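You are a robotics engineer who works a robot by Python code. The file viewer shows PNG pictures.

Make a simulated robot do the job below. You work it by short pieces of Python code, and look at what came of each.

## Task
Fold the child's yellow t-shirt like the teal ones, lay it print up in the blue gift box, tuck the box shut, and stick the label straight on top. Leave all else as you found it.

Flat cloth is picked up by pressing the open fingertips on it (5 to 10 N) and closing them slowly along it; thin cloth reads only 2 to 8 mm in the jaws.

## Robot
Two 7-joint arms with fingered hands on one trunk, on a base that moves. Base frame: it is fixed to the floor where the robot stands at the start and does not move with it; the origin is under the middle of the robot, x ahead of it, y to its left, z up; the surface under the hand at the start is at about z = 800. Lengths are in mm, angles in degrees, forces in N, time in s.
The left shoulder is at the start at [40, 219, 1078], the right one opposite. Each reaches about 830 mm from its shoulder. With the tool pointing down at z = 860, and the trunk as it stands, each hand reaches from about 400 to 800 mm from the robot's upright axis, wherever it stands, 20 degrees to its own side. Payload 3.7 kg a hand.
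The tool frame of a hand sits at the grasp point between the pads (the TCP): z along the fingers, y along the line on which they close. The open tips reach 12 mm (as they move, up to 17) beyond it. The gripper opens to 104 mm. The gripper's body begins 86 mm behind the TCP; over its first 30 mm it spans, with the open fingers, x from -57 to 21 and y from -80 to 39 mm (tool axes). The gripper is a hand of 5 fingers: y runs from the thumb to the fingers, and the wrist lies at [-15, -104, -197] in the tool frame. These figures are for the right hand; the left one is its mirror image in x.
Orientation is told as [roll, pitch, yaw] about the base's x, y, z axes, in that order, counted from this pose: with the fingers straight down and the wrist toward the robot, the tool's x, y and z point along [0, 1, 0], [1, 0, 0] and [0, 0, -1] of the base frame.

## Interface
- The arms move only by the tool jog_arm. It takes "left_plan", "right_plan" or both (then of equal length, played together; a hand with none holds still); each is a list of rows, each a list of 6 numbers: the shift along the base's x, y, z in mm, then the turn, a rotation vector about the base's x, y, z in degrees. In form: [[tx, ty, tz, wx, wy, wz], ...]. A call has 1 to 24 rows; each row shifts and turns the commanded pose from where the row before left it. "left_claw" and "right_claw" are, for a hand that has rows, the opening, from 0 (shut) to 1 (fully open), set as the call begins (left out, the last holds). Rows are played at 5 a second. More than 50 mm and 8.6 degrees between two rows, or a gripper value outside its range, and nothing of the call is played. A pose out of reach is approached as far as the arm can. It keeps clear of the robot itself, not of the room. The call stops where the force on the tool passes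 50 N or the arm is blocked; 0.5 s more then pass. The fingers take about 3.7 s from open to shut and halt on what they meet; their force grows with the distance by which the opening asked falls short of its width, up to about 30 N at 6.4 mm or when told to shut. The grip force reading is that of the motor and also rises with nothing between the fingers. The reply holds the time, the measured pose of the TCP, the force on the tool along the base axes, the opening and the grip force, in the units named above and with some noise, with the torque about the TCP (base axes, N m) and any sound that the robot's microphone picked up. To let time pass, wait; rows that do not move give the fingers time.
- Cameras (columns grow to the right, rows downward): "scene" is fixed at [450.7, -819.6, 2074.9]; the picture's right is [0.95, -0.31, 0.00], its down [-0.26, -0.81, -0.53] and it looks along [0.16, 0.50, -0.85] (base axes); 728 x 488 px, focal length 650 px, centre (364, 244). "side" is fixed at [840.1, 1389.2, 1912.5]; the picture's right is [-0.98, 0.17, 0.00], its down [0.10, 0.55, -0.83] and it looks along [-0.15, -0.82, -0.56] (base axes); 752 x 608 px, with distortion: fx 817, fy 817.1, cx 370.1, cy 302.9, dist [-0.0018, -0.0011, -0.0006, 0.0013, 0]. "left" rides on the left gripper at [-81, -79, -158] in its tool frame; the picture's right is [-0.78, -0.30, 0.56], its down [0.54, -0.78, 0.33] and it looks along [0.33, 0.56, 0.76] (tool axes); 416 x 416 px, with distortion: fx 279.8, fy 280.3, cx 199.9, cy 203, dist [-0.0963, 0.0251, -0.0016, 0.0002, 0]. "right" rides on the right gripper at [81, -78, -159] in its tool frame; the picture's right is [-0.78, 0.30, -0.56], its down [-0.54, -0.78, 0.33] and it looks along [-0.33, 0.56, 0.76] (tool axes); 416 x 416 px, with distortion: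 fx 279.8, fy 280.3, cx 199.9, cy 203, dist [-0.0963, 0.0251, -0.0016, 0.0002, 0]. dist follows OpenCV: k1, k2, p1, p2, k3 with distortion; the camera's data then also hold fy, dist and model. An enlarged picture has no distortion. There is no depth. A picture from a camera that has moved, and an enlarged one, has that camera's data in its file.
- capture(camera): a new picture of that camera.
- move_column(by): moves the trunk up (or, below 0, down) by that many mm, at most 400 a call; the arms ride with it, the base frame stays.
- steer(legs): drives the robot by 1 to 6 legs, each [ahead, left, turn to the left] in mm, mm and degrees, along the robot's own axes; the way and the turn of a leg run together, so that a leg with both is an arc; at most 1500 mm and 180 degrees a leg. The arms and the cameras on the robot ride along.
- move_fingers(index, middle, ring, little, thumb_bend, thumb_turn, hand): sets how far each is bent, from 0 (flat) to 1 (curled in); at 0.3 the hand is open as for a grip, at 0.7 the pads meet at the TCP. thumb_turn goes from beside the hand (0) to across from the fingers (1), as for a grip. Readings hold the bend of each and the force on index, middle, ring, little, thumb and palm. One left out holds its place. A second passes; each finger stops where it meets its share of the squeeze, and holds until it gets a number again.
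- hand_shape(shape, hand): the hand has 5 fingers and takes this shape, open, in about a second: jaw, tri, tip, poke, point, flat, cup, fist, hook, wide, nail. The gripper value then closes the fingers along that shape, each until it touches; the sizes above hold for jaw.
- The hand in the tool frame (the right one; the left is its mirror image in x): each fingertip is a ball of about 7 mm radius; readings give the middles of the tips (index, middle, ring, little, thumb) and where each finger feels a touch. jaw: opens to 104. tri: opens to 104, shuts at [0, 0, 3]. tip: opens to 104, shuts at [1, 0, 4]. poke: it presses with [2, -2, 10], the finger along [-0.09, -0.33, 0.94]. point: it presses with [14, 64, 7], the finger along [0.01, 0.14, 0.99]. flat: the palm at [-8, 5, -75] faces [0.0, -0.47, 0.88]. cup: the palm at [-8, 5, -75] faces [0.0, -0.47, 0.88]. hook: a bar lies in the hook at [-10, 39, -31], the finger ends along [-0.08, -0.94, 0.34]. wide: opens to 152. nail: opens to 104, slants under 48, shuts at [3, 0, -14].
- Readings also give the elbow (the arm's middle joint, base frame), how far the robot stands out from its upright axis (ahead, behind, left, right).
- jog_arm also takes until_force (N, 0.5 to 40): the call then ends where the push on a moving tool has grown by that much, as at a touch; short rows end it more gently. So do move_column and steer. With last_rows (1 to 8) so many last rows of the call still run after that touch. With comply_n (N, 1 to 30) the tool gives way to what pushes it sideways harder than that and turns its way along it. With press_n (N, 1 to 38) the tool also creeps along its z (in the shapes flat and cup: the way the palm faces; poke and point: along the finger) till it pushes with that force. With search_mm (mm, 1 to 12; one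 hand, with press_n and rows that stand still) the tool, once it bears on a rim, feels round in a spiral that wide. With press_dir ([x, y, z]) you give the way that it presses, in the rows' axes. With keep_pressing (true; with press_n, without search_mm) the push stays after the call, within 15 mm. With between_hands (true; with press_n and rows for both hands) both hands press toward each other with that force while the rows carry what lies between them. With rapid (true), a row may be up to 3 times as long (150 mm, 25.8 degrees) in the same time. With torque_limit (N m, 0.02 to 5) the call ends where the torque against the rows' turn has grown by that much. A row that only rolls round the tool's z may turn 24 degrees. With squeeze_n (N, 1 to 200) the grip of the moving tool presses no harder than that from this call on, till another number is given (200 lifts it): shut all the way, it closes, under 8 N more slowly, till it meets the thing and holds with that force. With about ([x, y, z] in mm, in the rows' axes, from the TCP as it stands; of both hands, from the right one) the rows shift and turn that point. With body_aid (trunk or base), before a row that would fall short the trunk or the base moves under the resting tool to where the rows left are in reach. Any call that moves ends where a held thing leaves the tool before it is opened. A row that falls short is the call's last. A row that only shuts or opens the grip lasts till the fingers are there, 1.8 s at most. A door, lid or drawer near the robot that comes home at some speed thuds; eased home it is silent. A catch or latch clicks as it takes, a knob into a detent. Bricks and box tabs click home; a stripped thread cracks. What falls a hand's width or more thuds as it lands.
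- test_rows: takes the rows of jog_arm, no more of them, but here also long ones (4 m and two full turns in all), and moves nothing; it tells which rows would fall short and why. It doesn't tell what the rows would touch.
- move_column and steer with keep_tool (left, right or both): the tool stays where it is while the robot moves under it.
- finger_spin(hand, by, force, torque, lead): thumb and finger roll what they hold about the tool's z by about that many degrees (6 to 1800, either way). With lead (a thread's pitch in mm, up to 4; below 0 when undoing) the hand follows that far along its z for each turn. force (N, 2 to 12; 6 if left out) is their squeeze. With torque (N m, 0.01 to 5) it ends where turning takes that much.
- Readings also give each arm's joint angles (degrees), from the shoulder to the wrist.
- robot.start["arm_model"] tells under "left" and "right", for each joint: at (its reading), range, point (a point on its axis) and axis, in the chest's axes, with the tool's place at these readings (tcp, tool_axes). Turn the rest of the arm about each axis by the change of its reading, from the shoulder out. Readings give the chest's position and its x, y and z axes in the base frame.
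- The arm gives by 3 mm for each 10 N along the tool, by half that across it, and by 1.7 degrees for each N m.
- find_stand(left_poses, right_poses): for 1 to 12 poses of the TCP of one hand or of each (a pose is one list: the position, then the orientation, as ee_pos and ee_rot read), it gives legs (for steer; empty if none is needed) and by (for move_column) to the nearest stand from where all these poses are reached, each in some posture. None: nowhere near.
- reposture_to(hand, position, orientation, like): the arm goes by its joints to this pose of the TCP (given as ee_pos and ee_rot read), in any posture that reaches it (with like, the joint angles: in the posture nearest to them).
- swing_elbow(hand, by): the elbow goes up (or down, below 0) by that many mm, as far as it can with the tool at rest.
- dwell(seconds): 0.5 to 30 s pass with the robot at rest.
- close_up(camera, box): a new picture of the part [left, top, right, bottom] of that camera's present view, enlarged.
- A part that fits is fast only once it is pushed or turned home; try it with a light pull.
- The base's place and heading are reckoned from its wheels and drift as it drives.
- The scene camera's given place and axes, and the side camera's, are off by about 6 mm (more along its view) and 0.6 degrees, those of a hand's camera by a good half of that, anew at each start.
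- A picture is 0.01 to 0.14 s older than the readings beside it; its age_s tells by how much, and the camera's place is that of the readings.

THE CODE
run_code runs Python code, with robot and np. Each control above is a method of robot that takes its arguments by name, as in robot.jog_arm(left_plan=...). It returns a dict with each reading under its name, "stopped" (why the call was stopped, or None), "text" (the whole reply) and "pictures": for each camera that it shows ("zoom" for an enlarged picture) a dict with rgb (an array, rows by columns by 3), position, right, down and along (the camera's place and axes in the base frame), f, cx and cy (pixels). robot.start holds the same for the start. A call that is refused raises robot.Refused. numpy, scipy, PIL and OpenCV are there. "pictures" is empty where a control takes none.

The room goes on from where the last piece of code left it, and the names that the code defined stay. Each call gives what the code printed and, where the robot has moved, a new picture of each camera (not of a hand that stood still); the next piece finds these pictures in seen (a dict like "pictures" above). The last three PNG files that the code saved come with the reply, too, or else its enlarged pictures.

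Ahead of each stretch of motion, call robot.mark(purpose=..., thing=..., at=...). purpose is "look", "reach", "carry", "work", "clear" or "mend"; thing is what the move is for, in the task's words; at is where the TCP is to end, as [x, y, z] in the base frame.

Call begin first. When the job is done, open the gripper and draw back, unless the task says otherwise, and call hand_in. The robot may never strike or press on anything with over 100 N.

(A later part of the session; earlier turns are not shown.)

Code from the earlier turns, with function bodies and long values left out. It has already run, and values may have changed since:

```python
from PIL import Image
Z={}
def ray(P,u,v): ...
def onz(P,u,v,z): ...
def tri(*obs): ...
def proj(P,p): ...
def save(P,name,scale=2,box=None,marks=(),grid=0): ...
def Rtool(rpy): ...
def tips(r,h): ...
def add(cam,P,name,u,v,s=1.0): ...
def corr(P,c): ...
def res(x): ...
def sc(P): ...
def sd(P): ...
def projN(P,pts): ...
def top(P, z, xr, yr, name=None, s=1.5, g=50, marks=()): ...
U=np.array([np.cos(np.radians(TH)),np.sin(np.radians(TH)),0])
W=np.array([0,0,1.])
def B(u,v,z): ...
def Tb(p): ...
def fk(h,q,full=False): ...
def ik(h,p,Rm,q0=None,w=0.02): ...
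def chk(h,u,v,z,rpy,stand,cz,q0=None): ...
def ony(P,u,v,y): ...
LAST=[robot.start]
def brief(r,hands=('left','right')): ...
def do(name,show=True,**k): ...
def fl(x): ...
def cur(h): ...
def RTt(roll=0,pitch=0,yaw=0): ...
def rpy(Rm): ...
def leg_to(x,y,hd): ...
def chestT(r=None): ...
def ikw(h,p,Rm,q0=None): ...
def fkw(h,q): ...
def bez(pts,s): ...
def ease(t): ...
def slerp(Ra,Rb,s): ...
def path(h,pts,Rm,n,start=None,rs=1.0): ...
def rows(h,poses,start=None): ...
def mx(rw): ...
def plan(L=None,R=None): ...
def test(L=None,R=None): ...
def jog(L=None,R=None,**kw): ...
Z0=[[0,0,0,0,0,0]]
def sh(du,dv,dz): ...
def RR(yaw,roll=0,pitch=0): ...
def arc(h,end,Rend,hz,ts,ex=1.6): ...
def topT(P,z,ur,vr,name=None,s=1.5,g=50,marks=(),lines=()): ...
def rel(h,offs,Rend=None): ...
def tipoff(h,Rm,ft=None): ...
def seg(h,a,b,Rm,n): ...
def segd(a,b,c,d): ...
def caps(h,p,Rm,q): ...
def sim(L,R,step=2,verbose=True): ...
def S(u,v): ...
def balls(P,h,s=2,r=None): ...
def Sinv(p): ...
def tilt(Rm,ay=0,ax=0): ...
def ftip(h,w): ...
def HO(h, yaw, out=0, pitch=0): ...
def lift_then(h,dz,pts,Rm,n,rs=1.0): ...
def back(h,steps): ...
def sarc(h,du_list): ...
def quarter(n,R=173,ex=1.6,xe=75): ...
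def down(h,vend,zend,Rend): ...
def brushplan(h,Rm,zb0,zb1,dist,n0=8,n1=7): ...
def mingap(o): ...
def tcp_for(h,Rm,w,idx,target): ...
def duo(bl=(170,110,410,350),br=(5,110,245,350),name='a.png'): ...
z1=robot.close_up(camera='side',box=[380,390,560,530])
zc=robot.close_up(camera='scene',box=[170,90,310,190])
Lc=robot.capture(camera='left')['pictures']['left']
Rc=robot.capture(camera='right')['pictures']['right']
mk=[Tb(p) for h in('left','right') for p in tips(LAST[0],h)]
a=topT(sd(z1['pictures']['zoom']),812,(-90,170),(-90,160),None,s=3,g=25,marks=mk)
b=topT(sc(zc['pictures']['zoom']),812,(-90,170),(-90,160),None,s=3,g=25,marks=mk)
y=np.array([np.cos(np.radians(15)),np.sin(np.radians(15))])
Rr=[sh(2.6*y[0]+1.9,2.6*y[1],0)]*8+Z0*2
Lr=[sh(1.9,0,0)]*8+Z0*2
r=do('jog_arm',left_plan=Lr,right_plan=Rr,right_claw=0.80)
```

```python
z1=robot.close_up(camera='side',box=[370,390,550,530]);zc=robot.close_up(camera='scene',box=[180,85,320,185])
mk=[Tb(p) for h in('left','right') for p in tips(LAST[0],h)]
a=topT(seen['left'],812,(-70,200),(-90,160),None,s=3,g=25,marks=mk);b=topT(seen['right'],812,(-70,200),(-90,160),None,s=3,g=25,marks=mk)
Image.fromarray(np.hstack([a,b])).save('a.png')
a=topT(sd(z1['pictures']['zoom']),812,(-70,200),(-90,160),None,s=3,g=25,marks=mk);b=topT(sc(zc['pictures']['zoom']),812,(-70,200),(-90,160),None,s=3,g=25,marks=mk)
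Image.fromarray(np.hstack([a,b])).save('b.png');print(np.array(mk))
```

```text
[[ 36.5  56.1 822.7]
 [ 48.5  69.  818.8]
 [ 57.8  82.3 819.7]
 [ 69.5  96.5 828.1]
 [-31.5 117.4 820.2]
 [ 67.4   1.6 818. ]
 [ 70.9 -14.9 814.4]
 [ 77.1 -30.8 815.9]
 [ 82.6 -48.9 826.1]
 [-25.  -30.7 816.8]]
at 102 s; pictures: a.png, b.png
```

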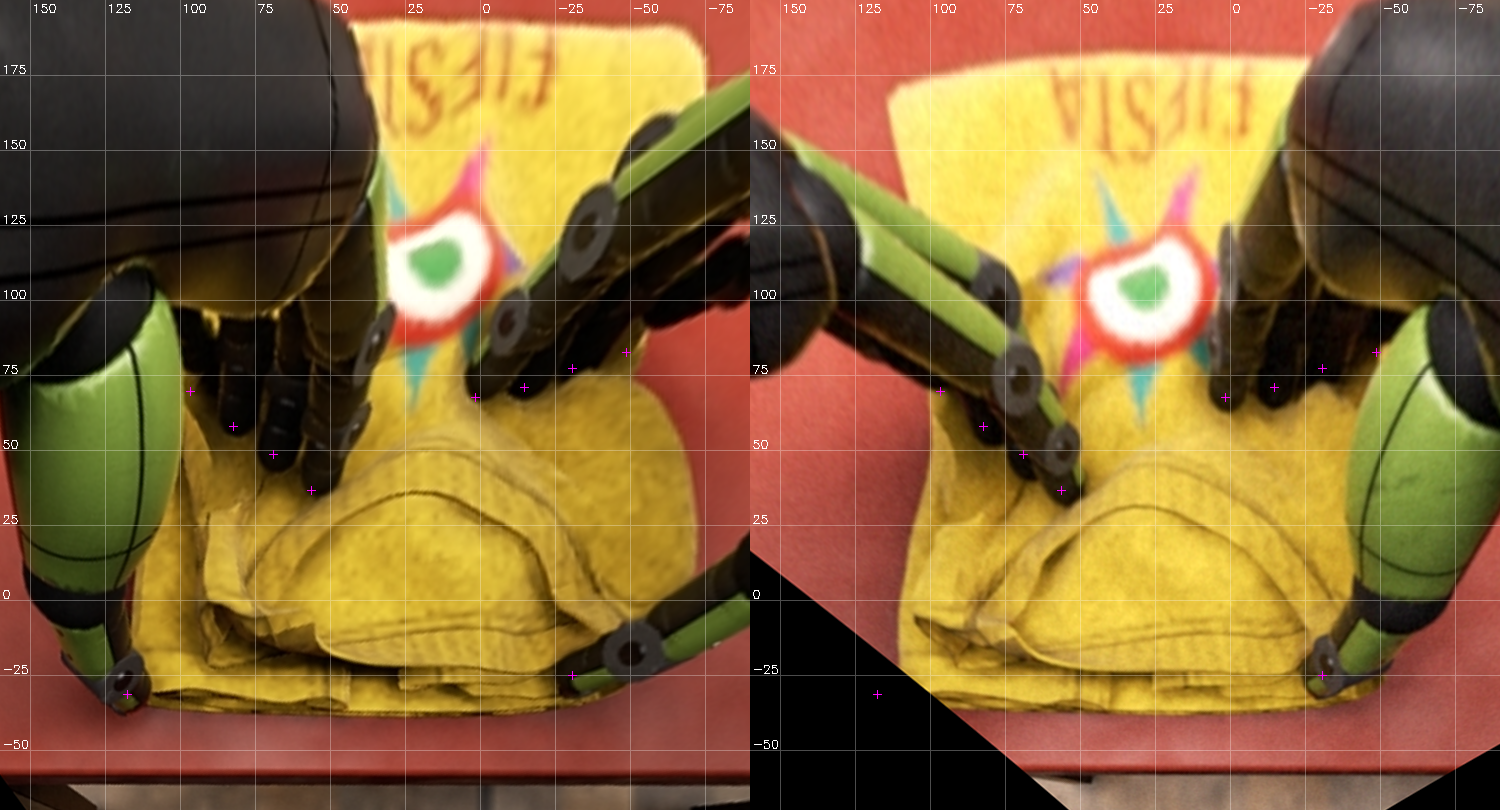

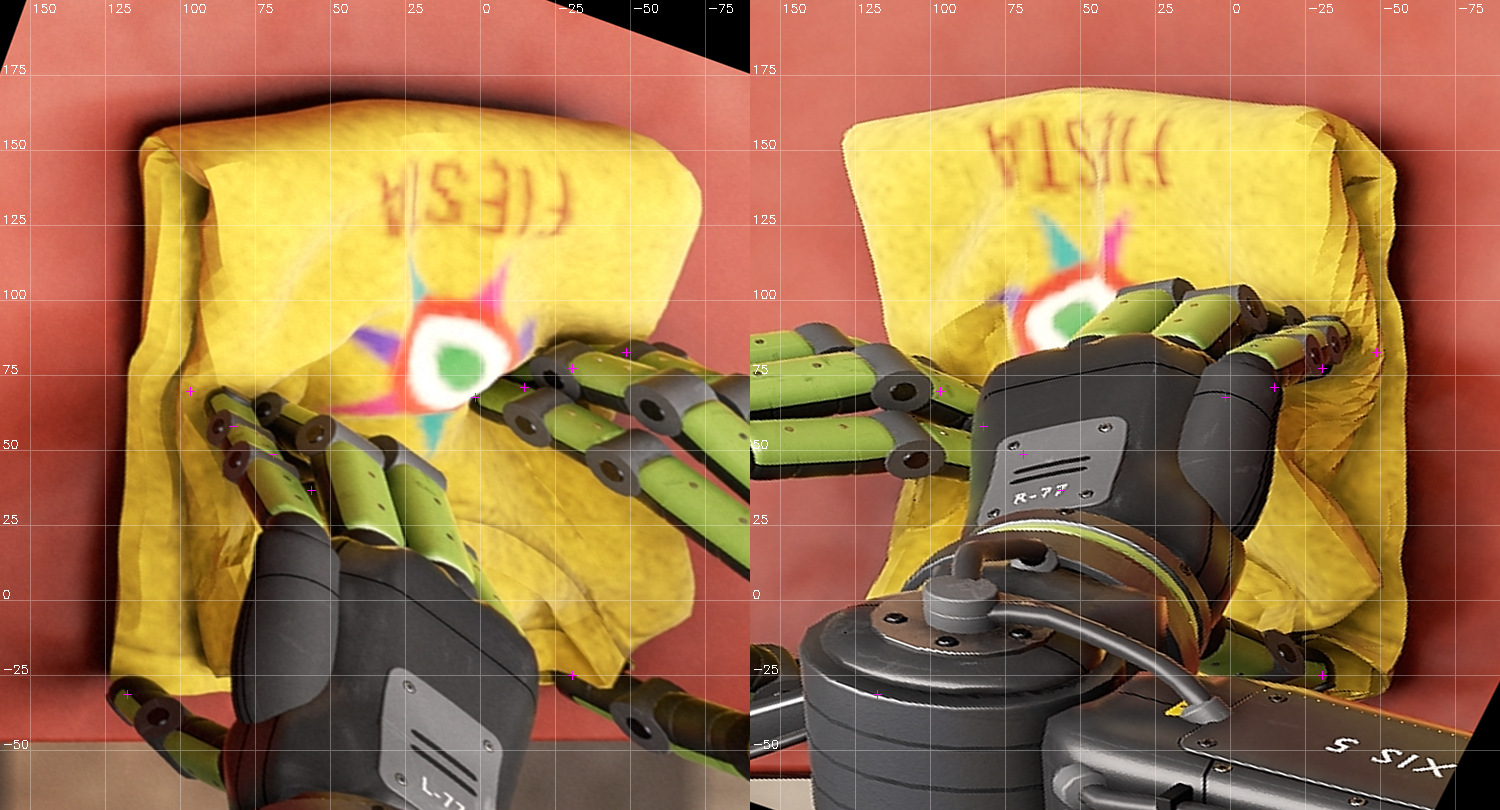

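```python
RL=HO('left',-15,13,-10);RRr=HO('right',15,13,-10)
gL=tcp_for('left',RL,48,4,(-42,90));gR=tcp_for('right',RRr,48,4,(-43,-30));print(gL,gR)
print(tipoff('left',RL,ftip('left',48))+np.r_[gL,0]);print(tipoff('right',RRr,ftip('right',48))+np.r_[gR,0])
L=lift_then('left',26,[B(gL[0]+4,gL[1]+4,860),B(*gL,845)],RL,6)
R=lift_then('right',28,[B(gR[0]+6,gR[1]-4,860),B(*gR,842)],RRr,6)
o=sim(L,R,step=2);t=robot.test_rows(**plan(L,R));print(t['text'][:100],mingap(o))
if 'every row' in t['text'] and mingap(o)>12:
    robot.mark(purpose='reach',thing='folded yellow t-shirt',at=fl(B(*gL,818)))
    r=jog(L,R,left_claw=0.46,right_claw=0.46)
    za,zb=duo((130,90,410,370),(5,90,285,370))
```

```text
[-12.5  84. ] [-13.5 -24. ]
[[ 16.2  70.6   2.8]
 [ 20.5  86.6  -1.1]
 [ 24.1 102.7  -0.8]
 [ 26.4 120.2   8.3]
 [-42.   90.   -8.1]]
[[ 15.2 -10.6   2.8]
 [ 19.5 -26.6  -1.1]
 [ 23.1 -42.7  -0.8]
 [ 25.4 -60.2   8.3]
 [-43.  -30.   -8.1]]
1  l [  5.  89. 850.] e0 m24 r [ 22. -18. 848.] e0 m21 gap 48 ('cam', 'cam')
3  l [ -1.  88. 854.] e0 m19 r [ 11. -22. 852.] e0 m17 gap 44 ('cam', 'cam')
5  l [-10.  86. 851.] e0 m12 r [ -6. -25. 851.] e0 m10 gap 33 ('cam', 'cam')
7  l [-13.  84. 845.] e0 m9 r [-14. -24. 842.] e0 m8 gap 22 ('cam', 'cam')
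every row is in reach
left fingertips at the last pose, as now bent (base frame): [[465.0, 362.0, 84 21.905600900949295
t 104.0 stopped stopped in row 7 (right hand): the held thing left the tool; the commanded pose is now the measured one
  left T [ -9.7  85.5 846. ] rpy [-12.5  -7.  -19.1] F [-0.3  0.5 -0.1] w 47.1 g 0.1 ff [0.0, 0.0, 0.0, 0.0, 0.0, 0.0] q [ 61.  45. -71. 133.  38. -72.  70.]
  right T [ -6.7 -25.2 845.7] rpy [13.3 -6.7 13.4] F [ 0.  -0.4  0. ] w 47.1 g 0.0 ff [0.0, 0.0, 0.1, 0.0, 0.1, 0.0] q [ 54.  44. -64. 134.  35. -78.  70.]
  > left joints allow a turn about the tool's z of: [230.0, -100.0]
  > right joints allow a turn about the tool's z of: [90.0, -240.0]
  > stopped in row 7 (right hand): the held thing left the tool; the commanded pose is now the measured one
at 104 s; pictures: scene, right, left, side, a.png
```

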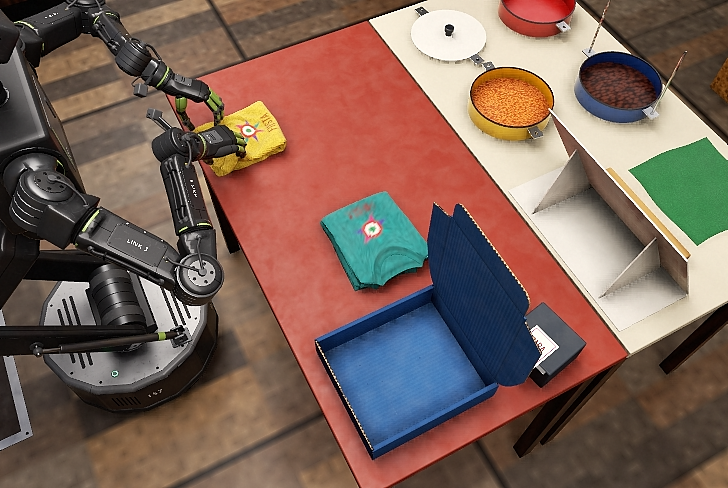

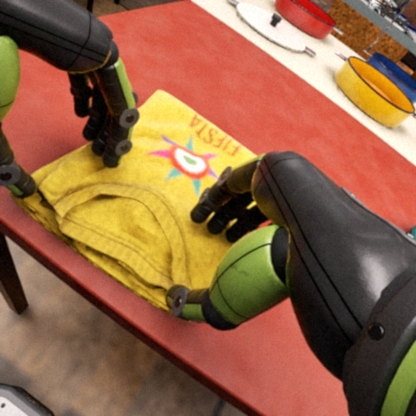

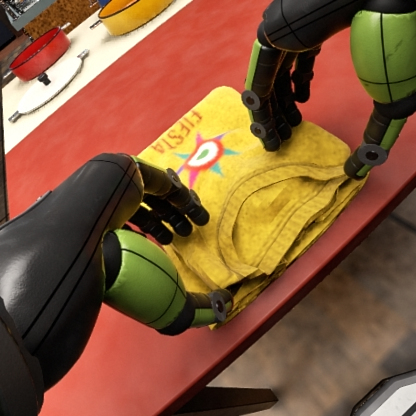

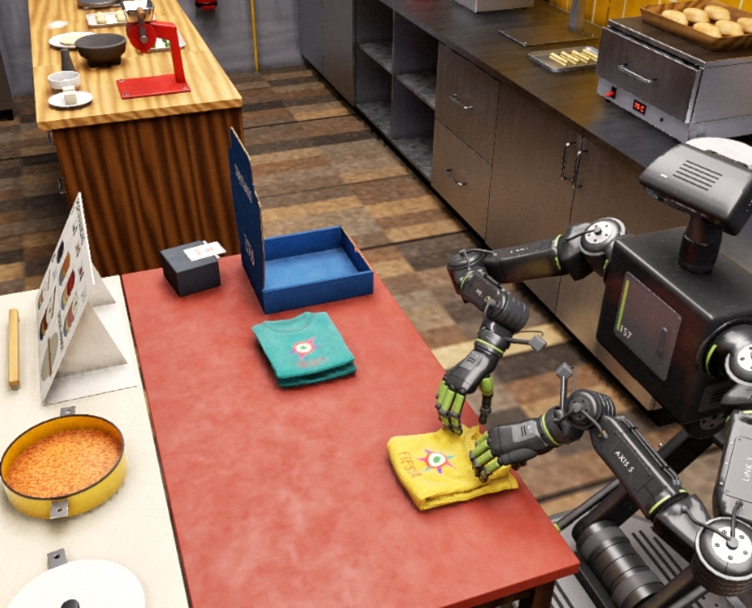

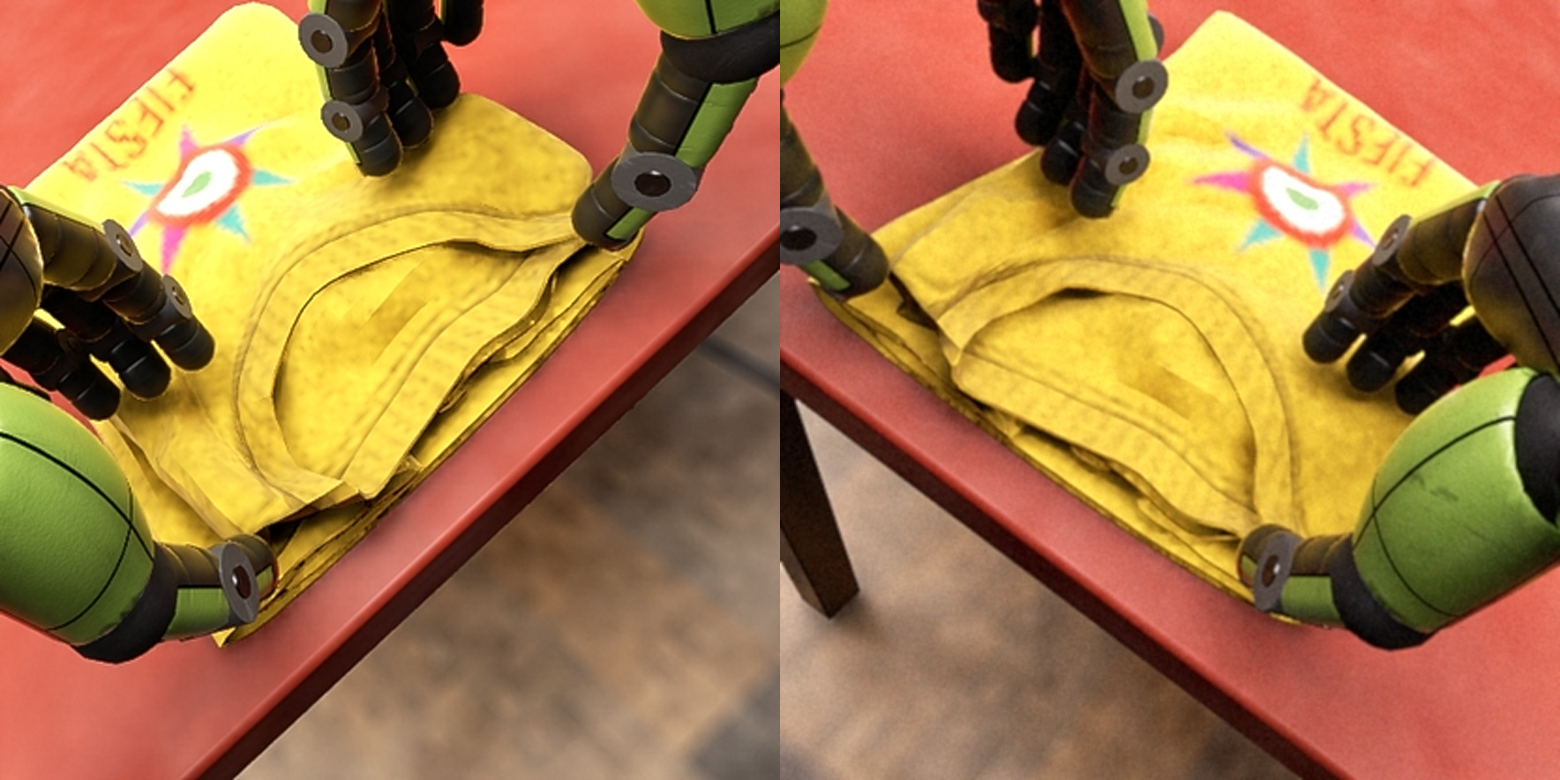

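```python
k=416/780
print('hem',Tb(onz(za,225*k,643*k,803)),Tb(onz(za,420*k,490*k,803)),Tb(onz(za,610*k,282*k,803)))
print('hem',Tb(onz(zb,(808-780)*k,285*k,803)),Tb(onz(zb,(1060-780)*k,487*k,803)),Tb(onz(zb,(1240-780)*k,597*k,803)))
L=path('left',[B(gL[0],gL[1],845),B(*gL,829)],RL,4,rs=0.7);R=path('right',[B(gR[0],gR[1],845),B(*gR,826)],RRr,4,rs=0.7)
r=jog(L,R)
r=do('jog_arm',left_plan=[sh(0,0.7,-5),sh(0,0.4,-2)]+Z0*4,right_plan=[sh(0,-0.7,-5),sh(0,-0.4,-2)]+Z0*4,press_n=7)
print(r['left_wrist_torque'],r['right_wrist_torque'])
for h in('left','right'):print(np.array([Tb(p) for p in tips(r,h)]))
za,zb=duo((130,90,410,370),(5,90,285,370))
```

```text
hem [-36.9 116.7 803. ] [-42.4  47.4 803. ] [-35.5 -36.2 803. ]
hem [-38.2 113.4 803. ] [-41.1  22.8 803. ] [-35.6 -35.7 803. ]
t 105.9 stopped None
  left T [-13.1  83.5 830. ] rpy [-13.2  -9.6 -13. ] F [-0.5  0.4  0.2] w 47.1 g 0.1 ff [0.1, 0.1, 0.0, 0.0, 0.1, 0.0] q [ 56.  43. -73. 135.  27. -76.  77.]
  right T [-13.8 -24.3 826.4] rpy [13.1 -9.5 13. ] F [-0.2 -0.7  0.1] w 47.4 g 0.0 ff [0.1, 0.0, 0.0, 0.1, 0.0, 0.0] q [ 49.  44. -66. 136.  27. -76.  72.]
  > left joints allow a turn about the tool's z of: [240.0, -90.0]
  > right joints allow a turn about the tool's z of: [40.0, -240.0]
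t 107.6 stopped None
  left T [-12.9  83.1 820.1] rpy [-13.3  -9.9 -12.6] F [-1.1  1.1  7.4] w 47.4 g 0.1 ff [0.0, 0.1, 0.0, 0.0, 3.0, 0.0] q [ 55.  43. -73. 134.  24. -75.  78.]
  right T [-13.8 -23.6 817.9] rpy [13.1 -9.9 12.8] F [ 0.2 -1.7  7.4] w 47.4 g 0.1 ff [0.1, 0.0, 0.1, 0.0, 5.7, 0.0] q [ 48.  44. -66. 135.  25. -75.  72.]
  > left joints allow a turn about the tool's z of: [50.0, -90.0]
  > right joints allow a turn about the tool's z of: [90.0, -240.0]
[0.06, -0.02, -0.03] [-0.06, 0.15, 0.11]
[[ 16.4  69.4 823.2]
 [ 19.7  86.  818.9]
 [ 23.7 103.7 818.6]
 [ 28.2 119.3 826.7]
 [-43.6  89.6 811.6]]
[[ 14.9 -10.6 820.7]
 [ 18.9 -25.8 816.8]
 [ 24.1 -43.  816.9]
 [ 27.3 -59.7 825.5]
 [-43.2 -30.1 809.9]]
at 108 s; pictures: scene, right, left, side, a.png
```

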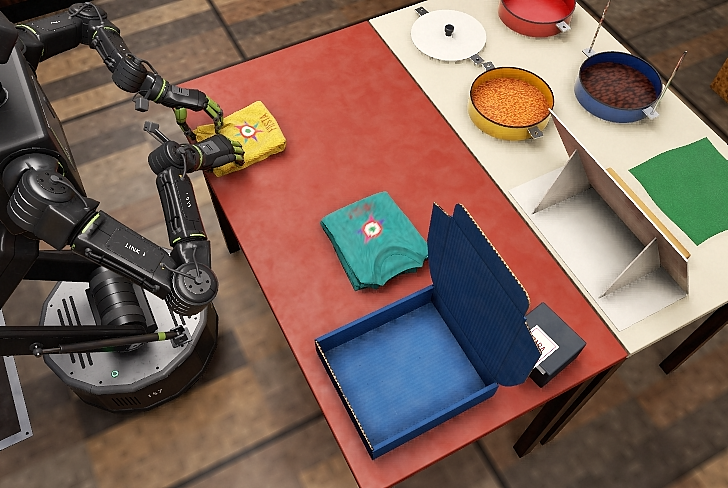

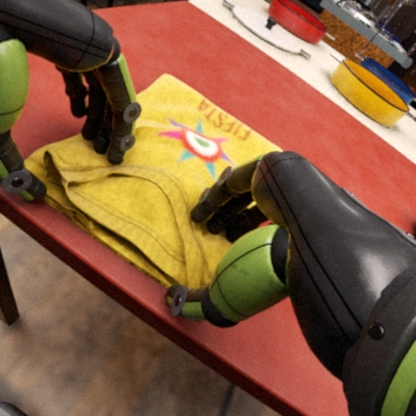

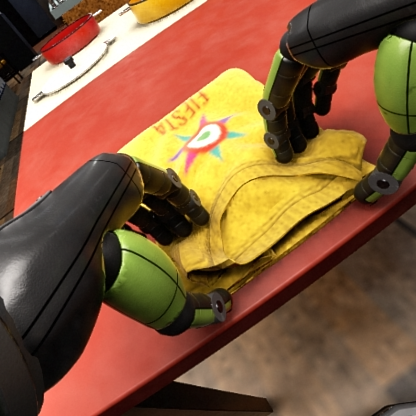

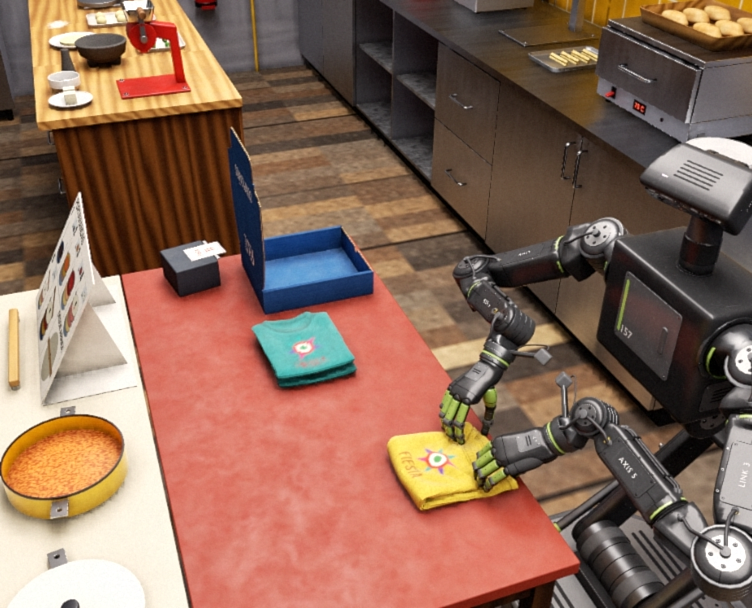

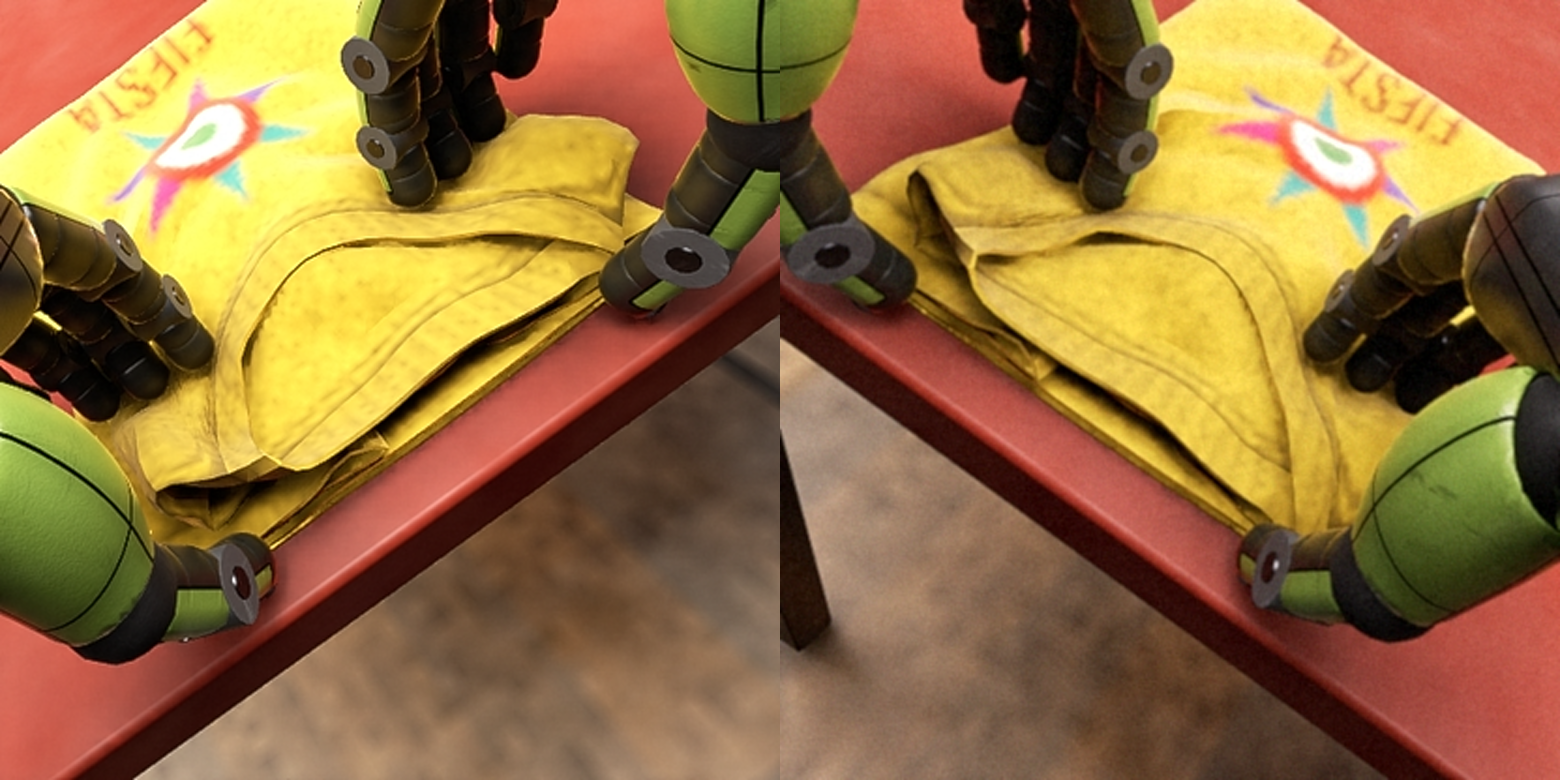

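```python
def closeplan(h,du,dax,dz,n=8,rest=4):
    p,Ra=cur(h);w=np.cumsum([1.6]+[1]*(n-1));w/=w[-1]
    A=[(p+f*(du*U+dz*W),tilt(Ra,0,dax*f)) for f in w];return A+[A[-1]]*rest
L=closeplan('left',21,-11,-1.5);R=closeplan('right',21,-11,-1.5)
o=sim(L,R,step=6);t=robot.test_rows(**plan(L,R));print(t['text'][:60],mingap(o))
if 'every row' in t['text'] and mingap(o)>12:
    robot.mark(purpose='work',thing='folded yellow t-shirt, pinch all layers',at=fl(L[-1][0]))
    r=jog(L,R,left_claw=0,right_claw=0,press_n=9)
    za,zb=duo((130,90,410,370),(5,90,285,370))
    z1=robot.close_up(camera='side',box=[370,390,550,530]);save(z1['pictures']['zoom'],'b.png',1)
```

```text
5  l [  3.  83. 819.] e0 m10 r [  2. -24. 817.] e0 m9 gap 24 ('cam', 'cam')
11  l [  8.  83. 819.] e0 m10 r [  7. -24. 816.] e0 m10 gap 24 ('cam', 'cam')
every row is in reach
left fingertips at the last pose, as n 23.589376733755827
t 110.6 stopped None
  left T [  7.2  81.4 821.6] rpy [-14.3 -21.  -10.1] F [-1.2 -1.7 10.1] w 0.0 g 29.6 ff [0.0, 0.1, 0.0, 0.1, 0.0, 0.0] q [ 49.  44. -74. 134.   6. -71.  81.]
  right T [  7.1 -23.  817.4] rpy [ 13.8 -21.2  10.3] F [0.2 0.4 8.3] w 2.4 g 30.3 ff [0.1, 0.0, 0.0, 0.0, 0.0, 0.0] q [ 41.  45. -67. 135.   6. -69.  76.]
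  > left joints allow a turn about the tool's z of: [80.0, -50.0]
  > right joints allow a turn about the tool's z of: [60.0, -60.0]
at 111 s; pictures: scene, right, left, side, a.png, b.png
```

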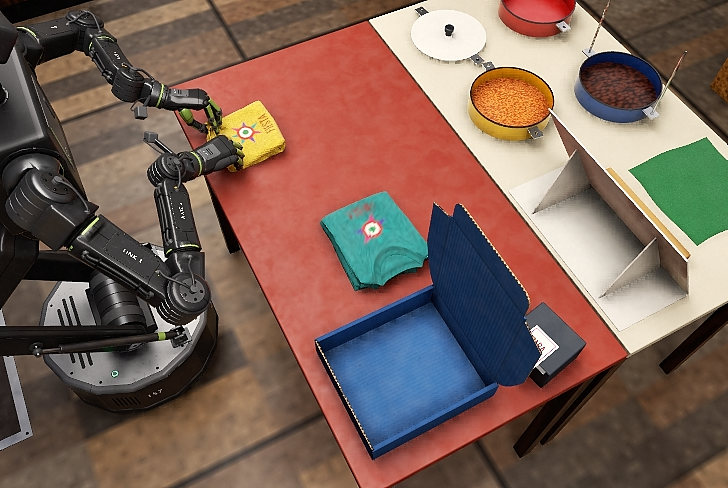

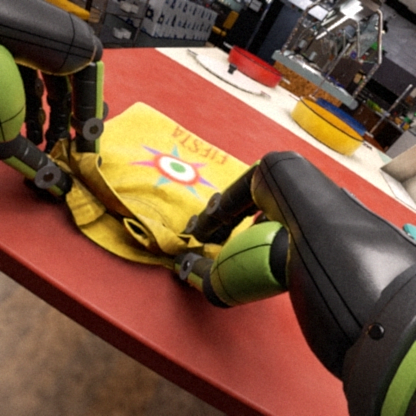

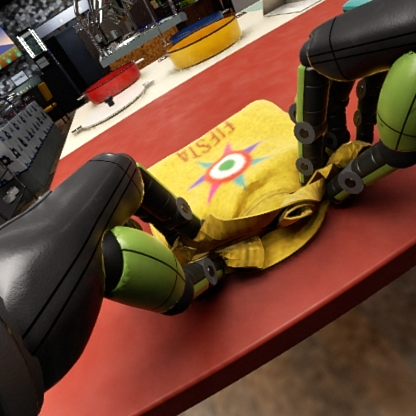

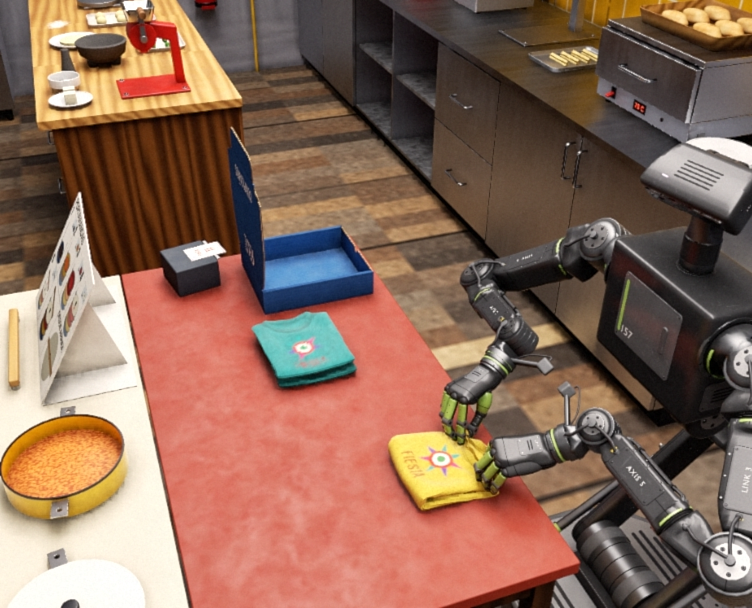

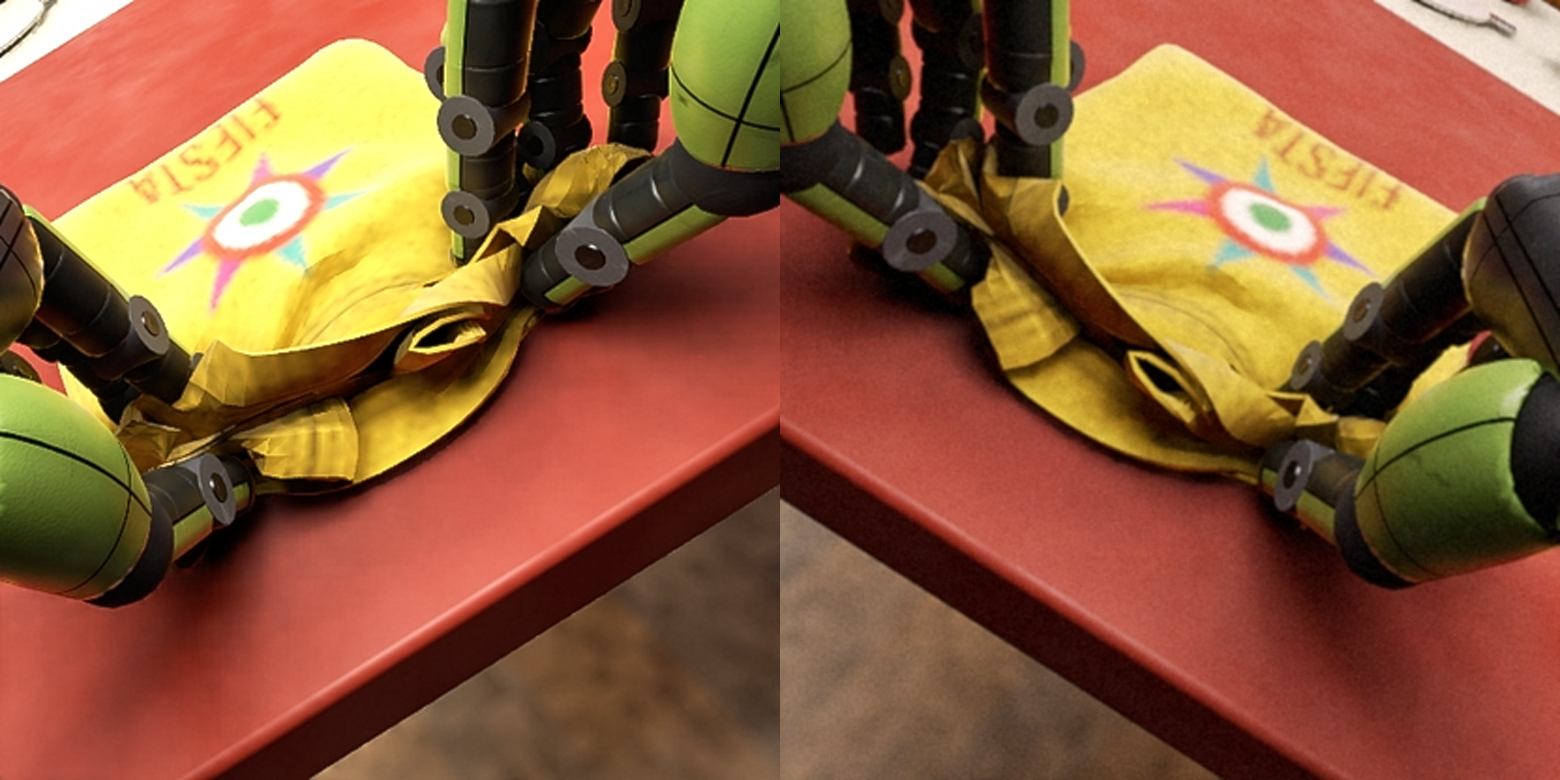

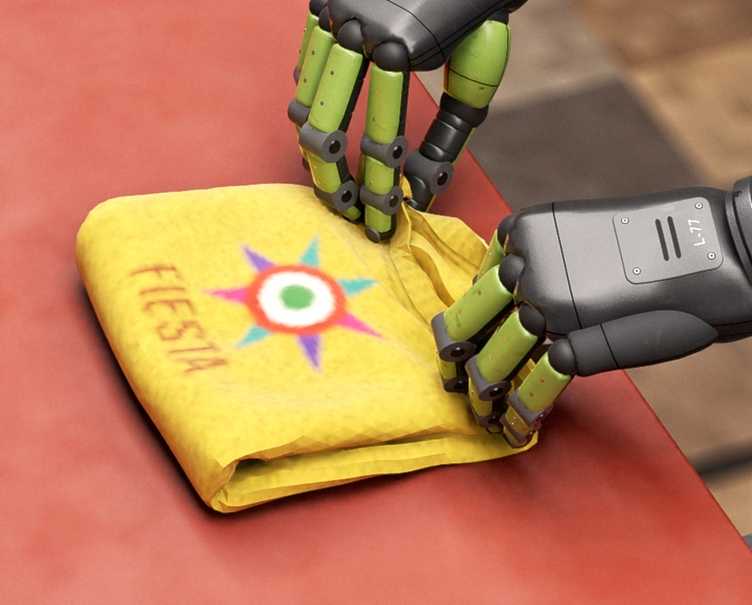

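```python
offs=[(1,0,6),(3,0,14),(6,0,25),(11,0,38),(18,0,53),(26,0,69),(34,0,84),(41,0,96),(46,0,104),(48,0,108)]
L=rel('left',offs);R=rel('right',offs)
robot.mark(purpose='carry',thing='folded yellow t-shirt, to the blue box',at=fl(B(85,-653,825)))
r=jog(L,R)
z1=robot.close_up(camera='side',box=[350,330,550,530]);zc=robot.close_up(camera='scene',box=[180,70,340,190])
```

```text
t 113.3 stopped None
  left T [ 56.3  82.4 923.3] rpy [-14.1 -20.2 -10.1] F [-0.6 -0.7  0.1] w 0.0 g 13.6 ff [0.0, 0.1, 0.1, 0.0, 0.1, 0.0] q [ 65.  41. -65. 130.  30. -76.  74.]
  right T [ 56.1 -23.9 919.7] rpy [ 13.8 -20.5  10.1] F [ 0.2  0.5 -0.6] w 0.0 g 13.6 ff [0.0, 0.0, 0.0, 0.0, 0.1, 0.0] q [ 58.  41. -58. 131.  29. -76.  69.]
  > left joints allow a turn about the tool's z of: [240.0, -100.0]
  > right joints allow a turn about the tool's z of: [100.0, -230.0]
at 114 s; pictures: scene, right, left, side, 155_zoom.png, 156_zoom.png
```

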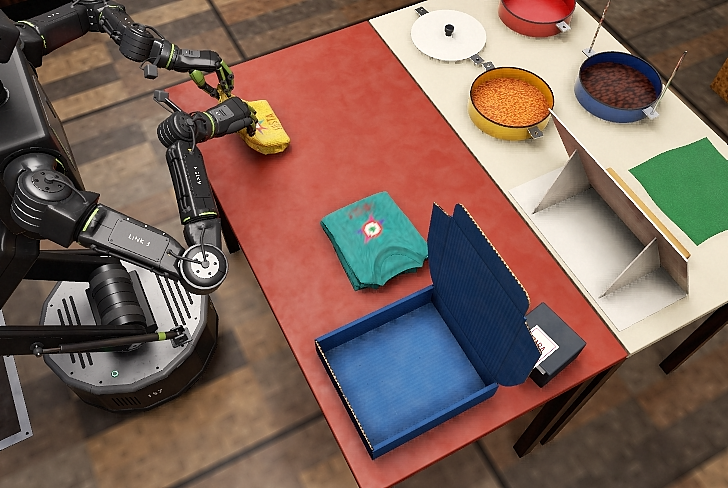

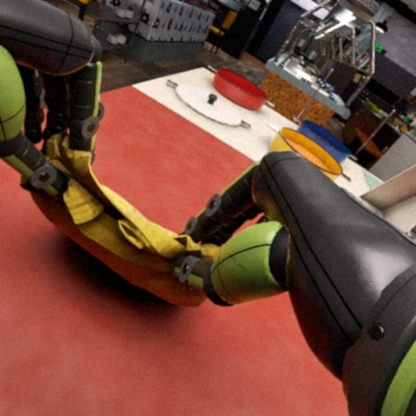

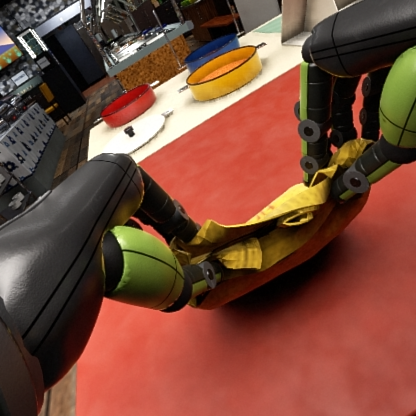

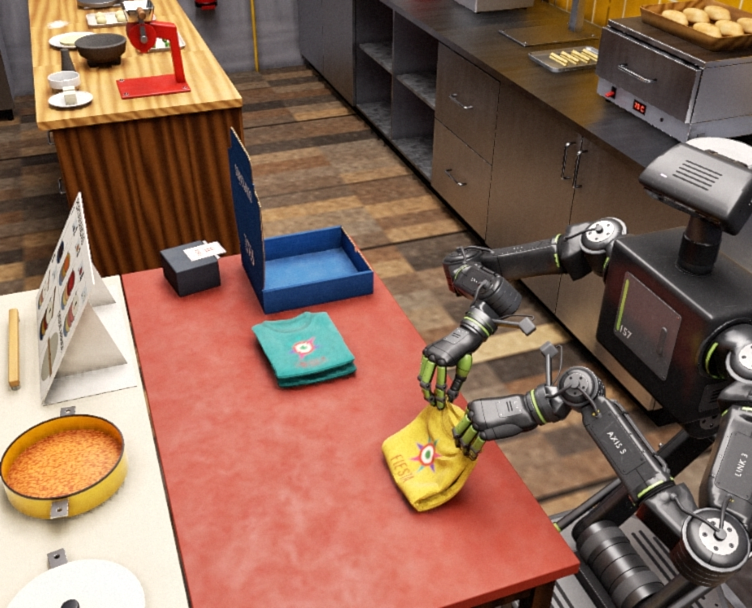

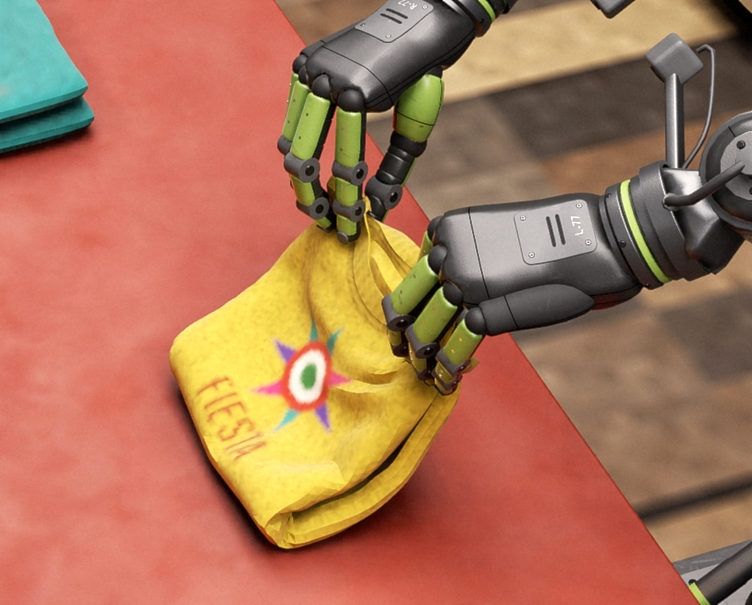

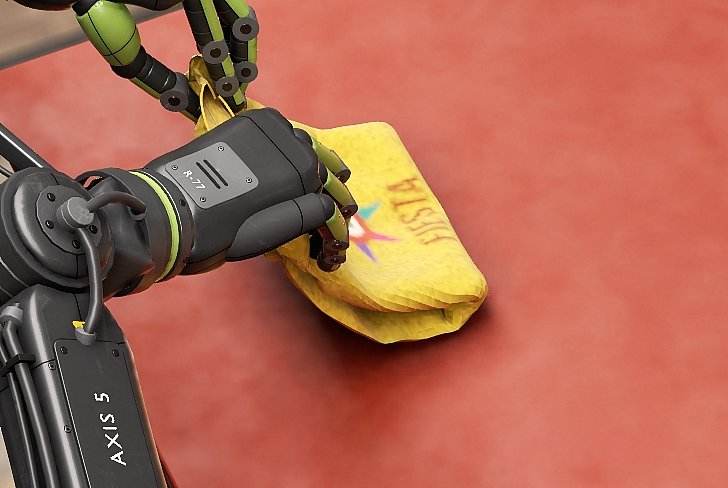

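```python
r=do('move_column',by=135)
x0,y0,h0=r['robot x, y, heading'];print(Tb([x0,y0,0]),h0)
zq=robot.close_up(camera='side',box=[350,270,570,500])['pictures']['zoom']
print([ (z,Tb(onz(sd(zq),380,480,z))) for z in (880,900)])
```

```text
t 115.9 stopped None
  left T [  55.9   82.9 1057.4] rpy [-14.1 -20.2 -10.1] F [-1.  -0.7  0.2] w 0.0 g 13.7 ff [0.0, 0.0, 0.0, 0.0, 0.0, 0.0] q [ 65.  41. -65. 130.  30. -76.  74.]
  right T [  55.9  -24.2 1054.1] rpy [ 13.8 -20.5  10. ] F [ 0.2  0.6 -0.2] w 0.0 g 13.2 ff [0.1, 0.0, 0.1, 0.1, 0.1, 0.1] q [ 59.  42. -59. 131.  29. -77.  69.]
[-415.5   35.1    0. ] 9.7
[(880, array([ 60.6,  72.1, 880. ])), (900, array([ 70.6,  90.4, 900. ]))]
at 117 s; pictures: scene, right, left, side, 159_zoom.png
```

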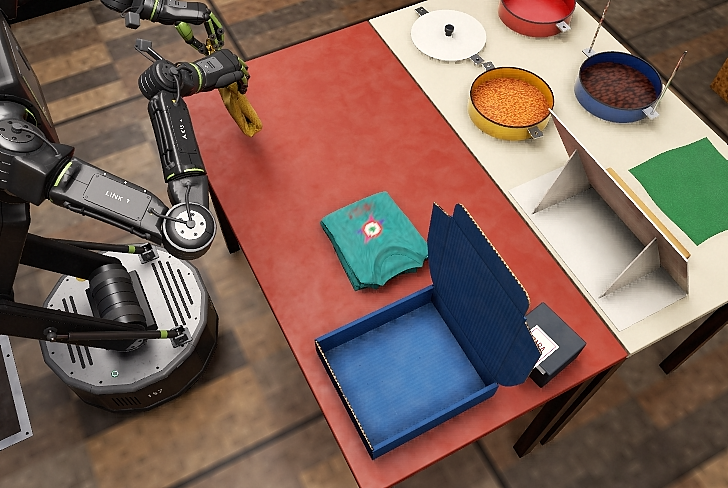

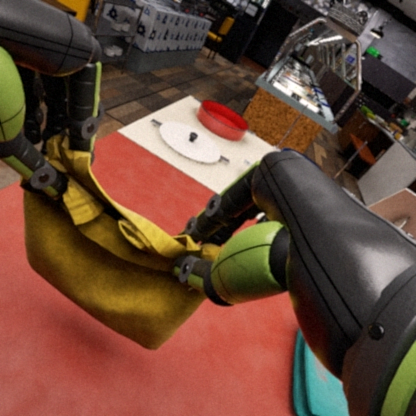

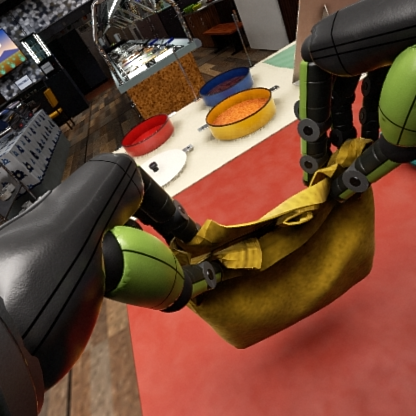

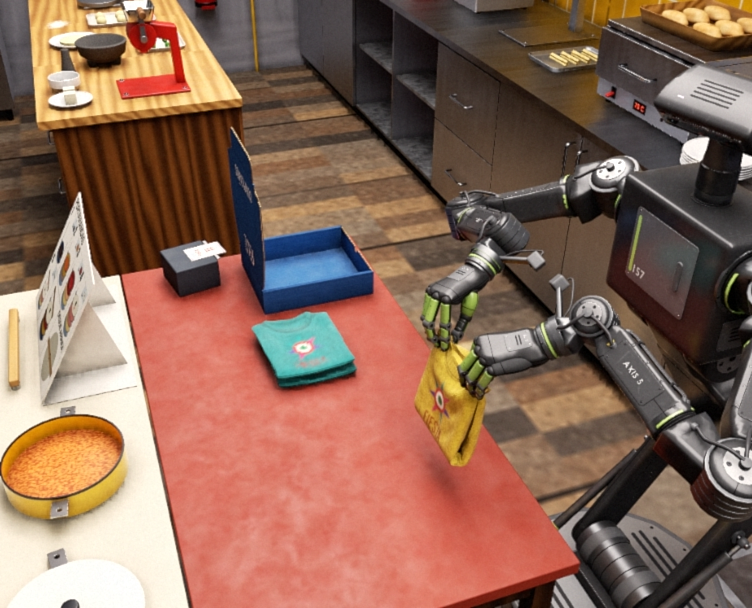

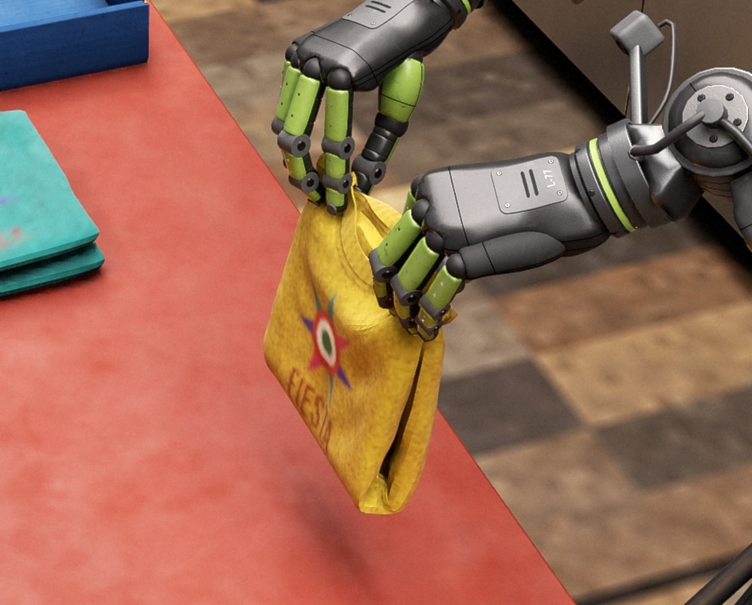

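```python
Z['bs1']=robot.close_up(camera='side',box=[250,215,385,325])['pictures']['zoom']
Z['bs2']=robot.close_up(camera='side',box=[170,115,330,305])['pictures']['zoom']
Z['bc1']=robot.close_up(camera='scene',box=[385,195,555,405])['pictures']['zoom']
save(Z['bs1'],'a.png',1.5);save(Z['bs2'],'b.png',1.6);save(Z['bc1'],'c.png',2)
```

```text
at 118 s; pictures: a.png, b.png, c.png
```

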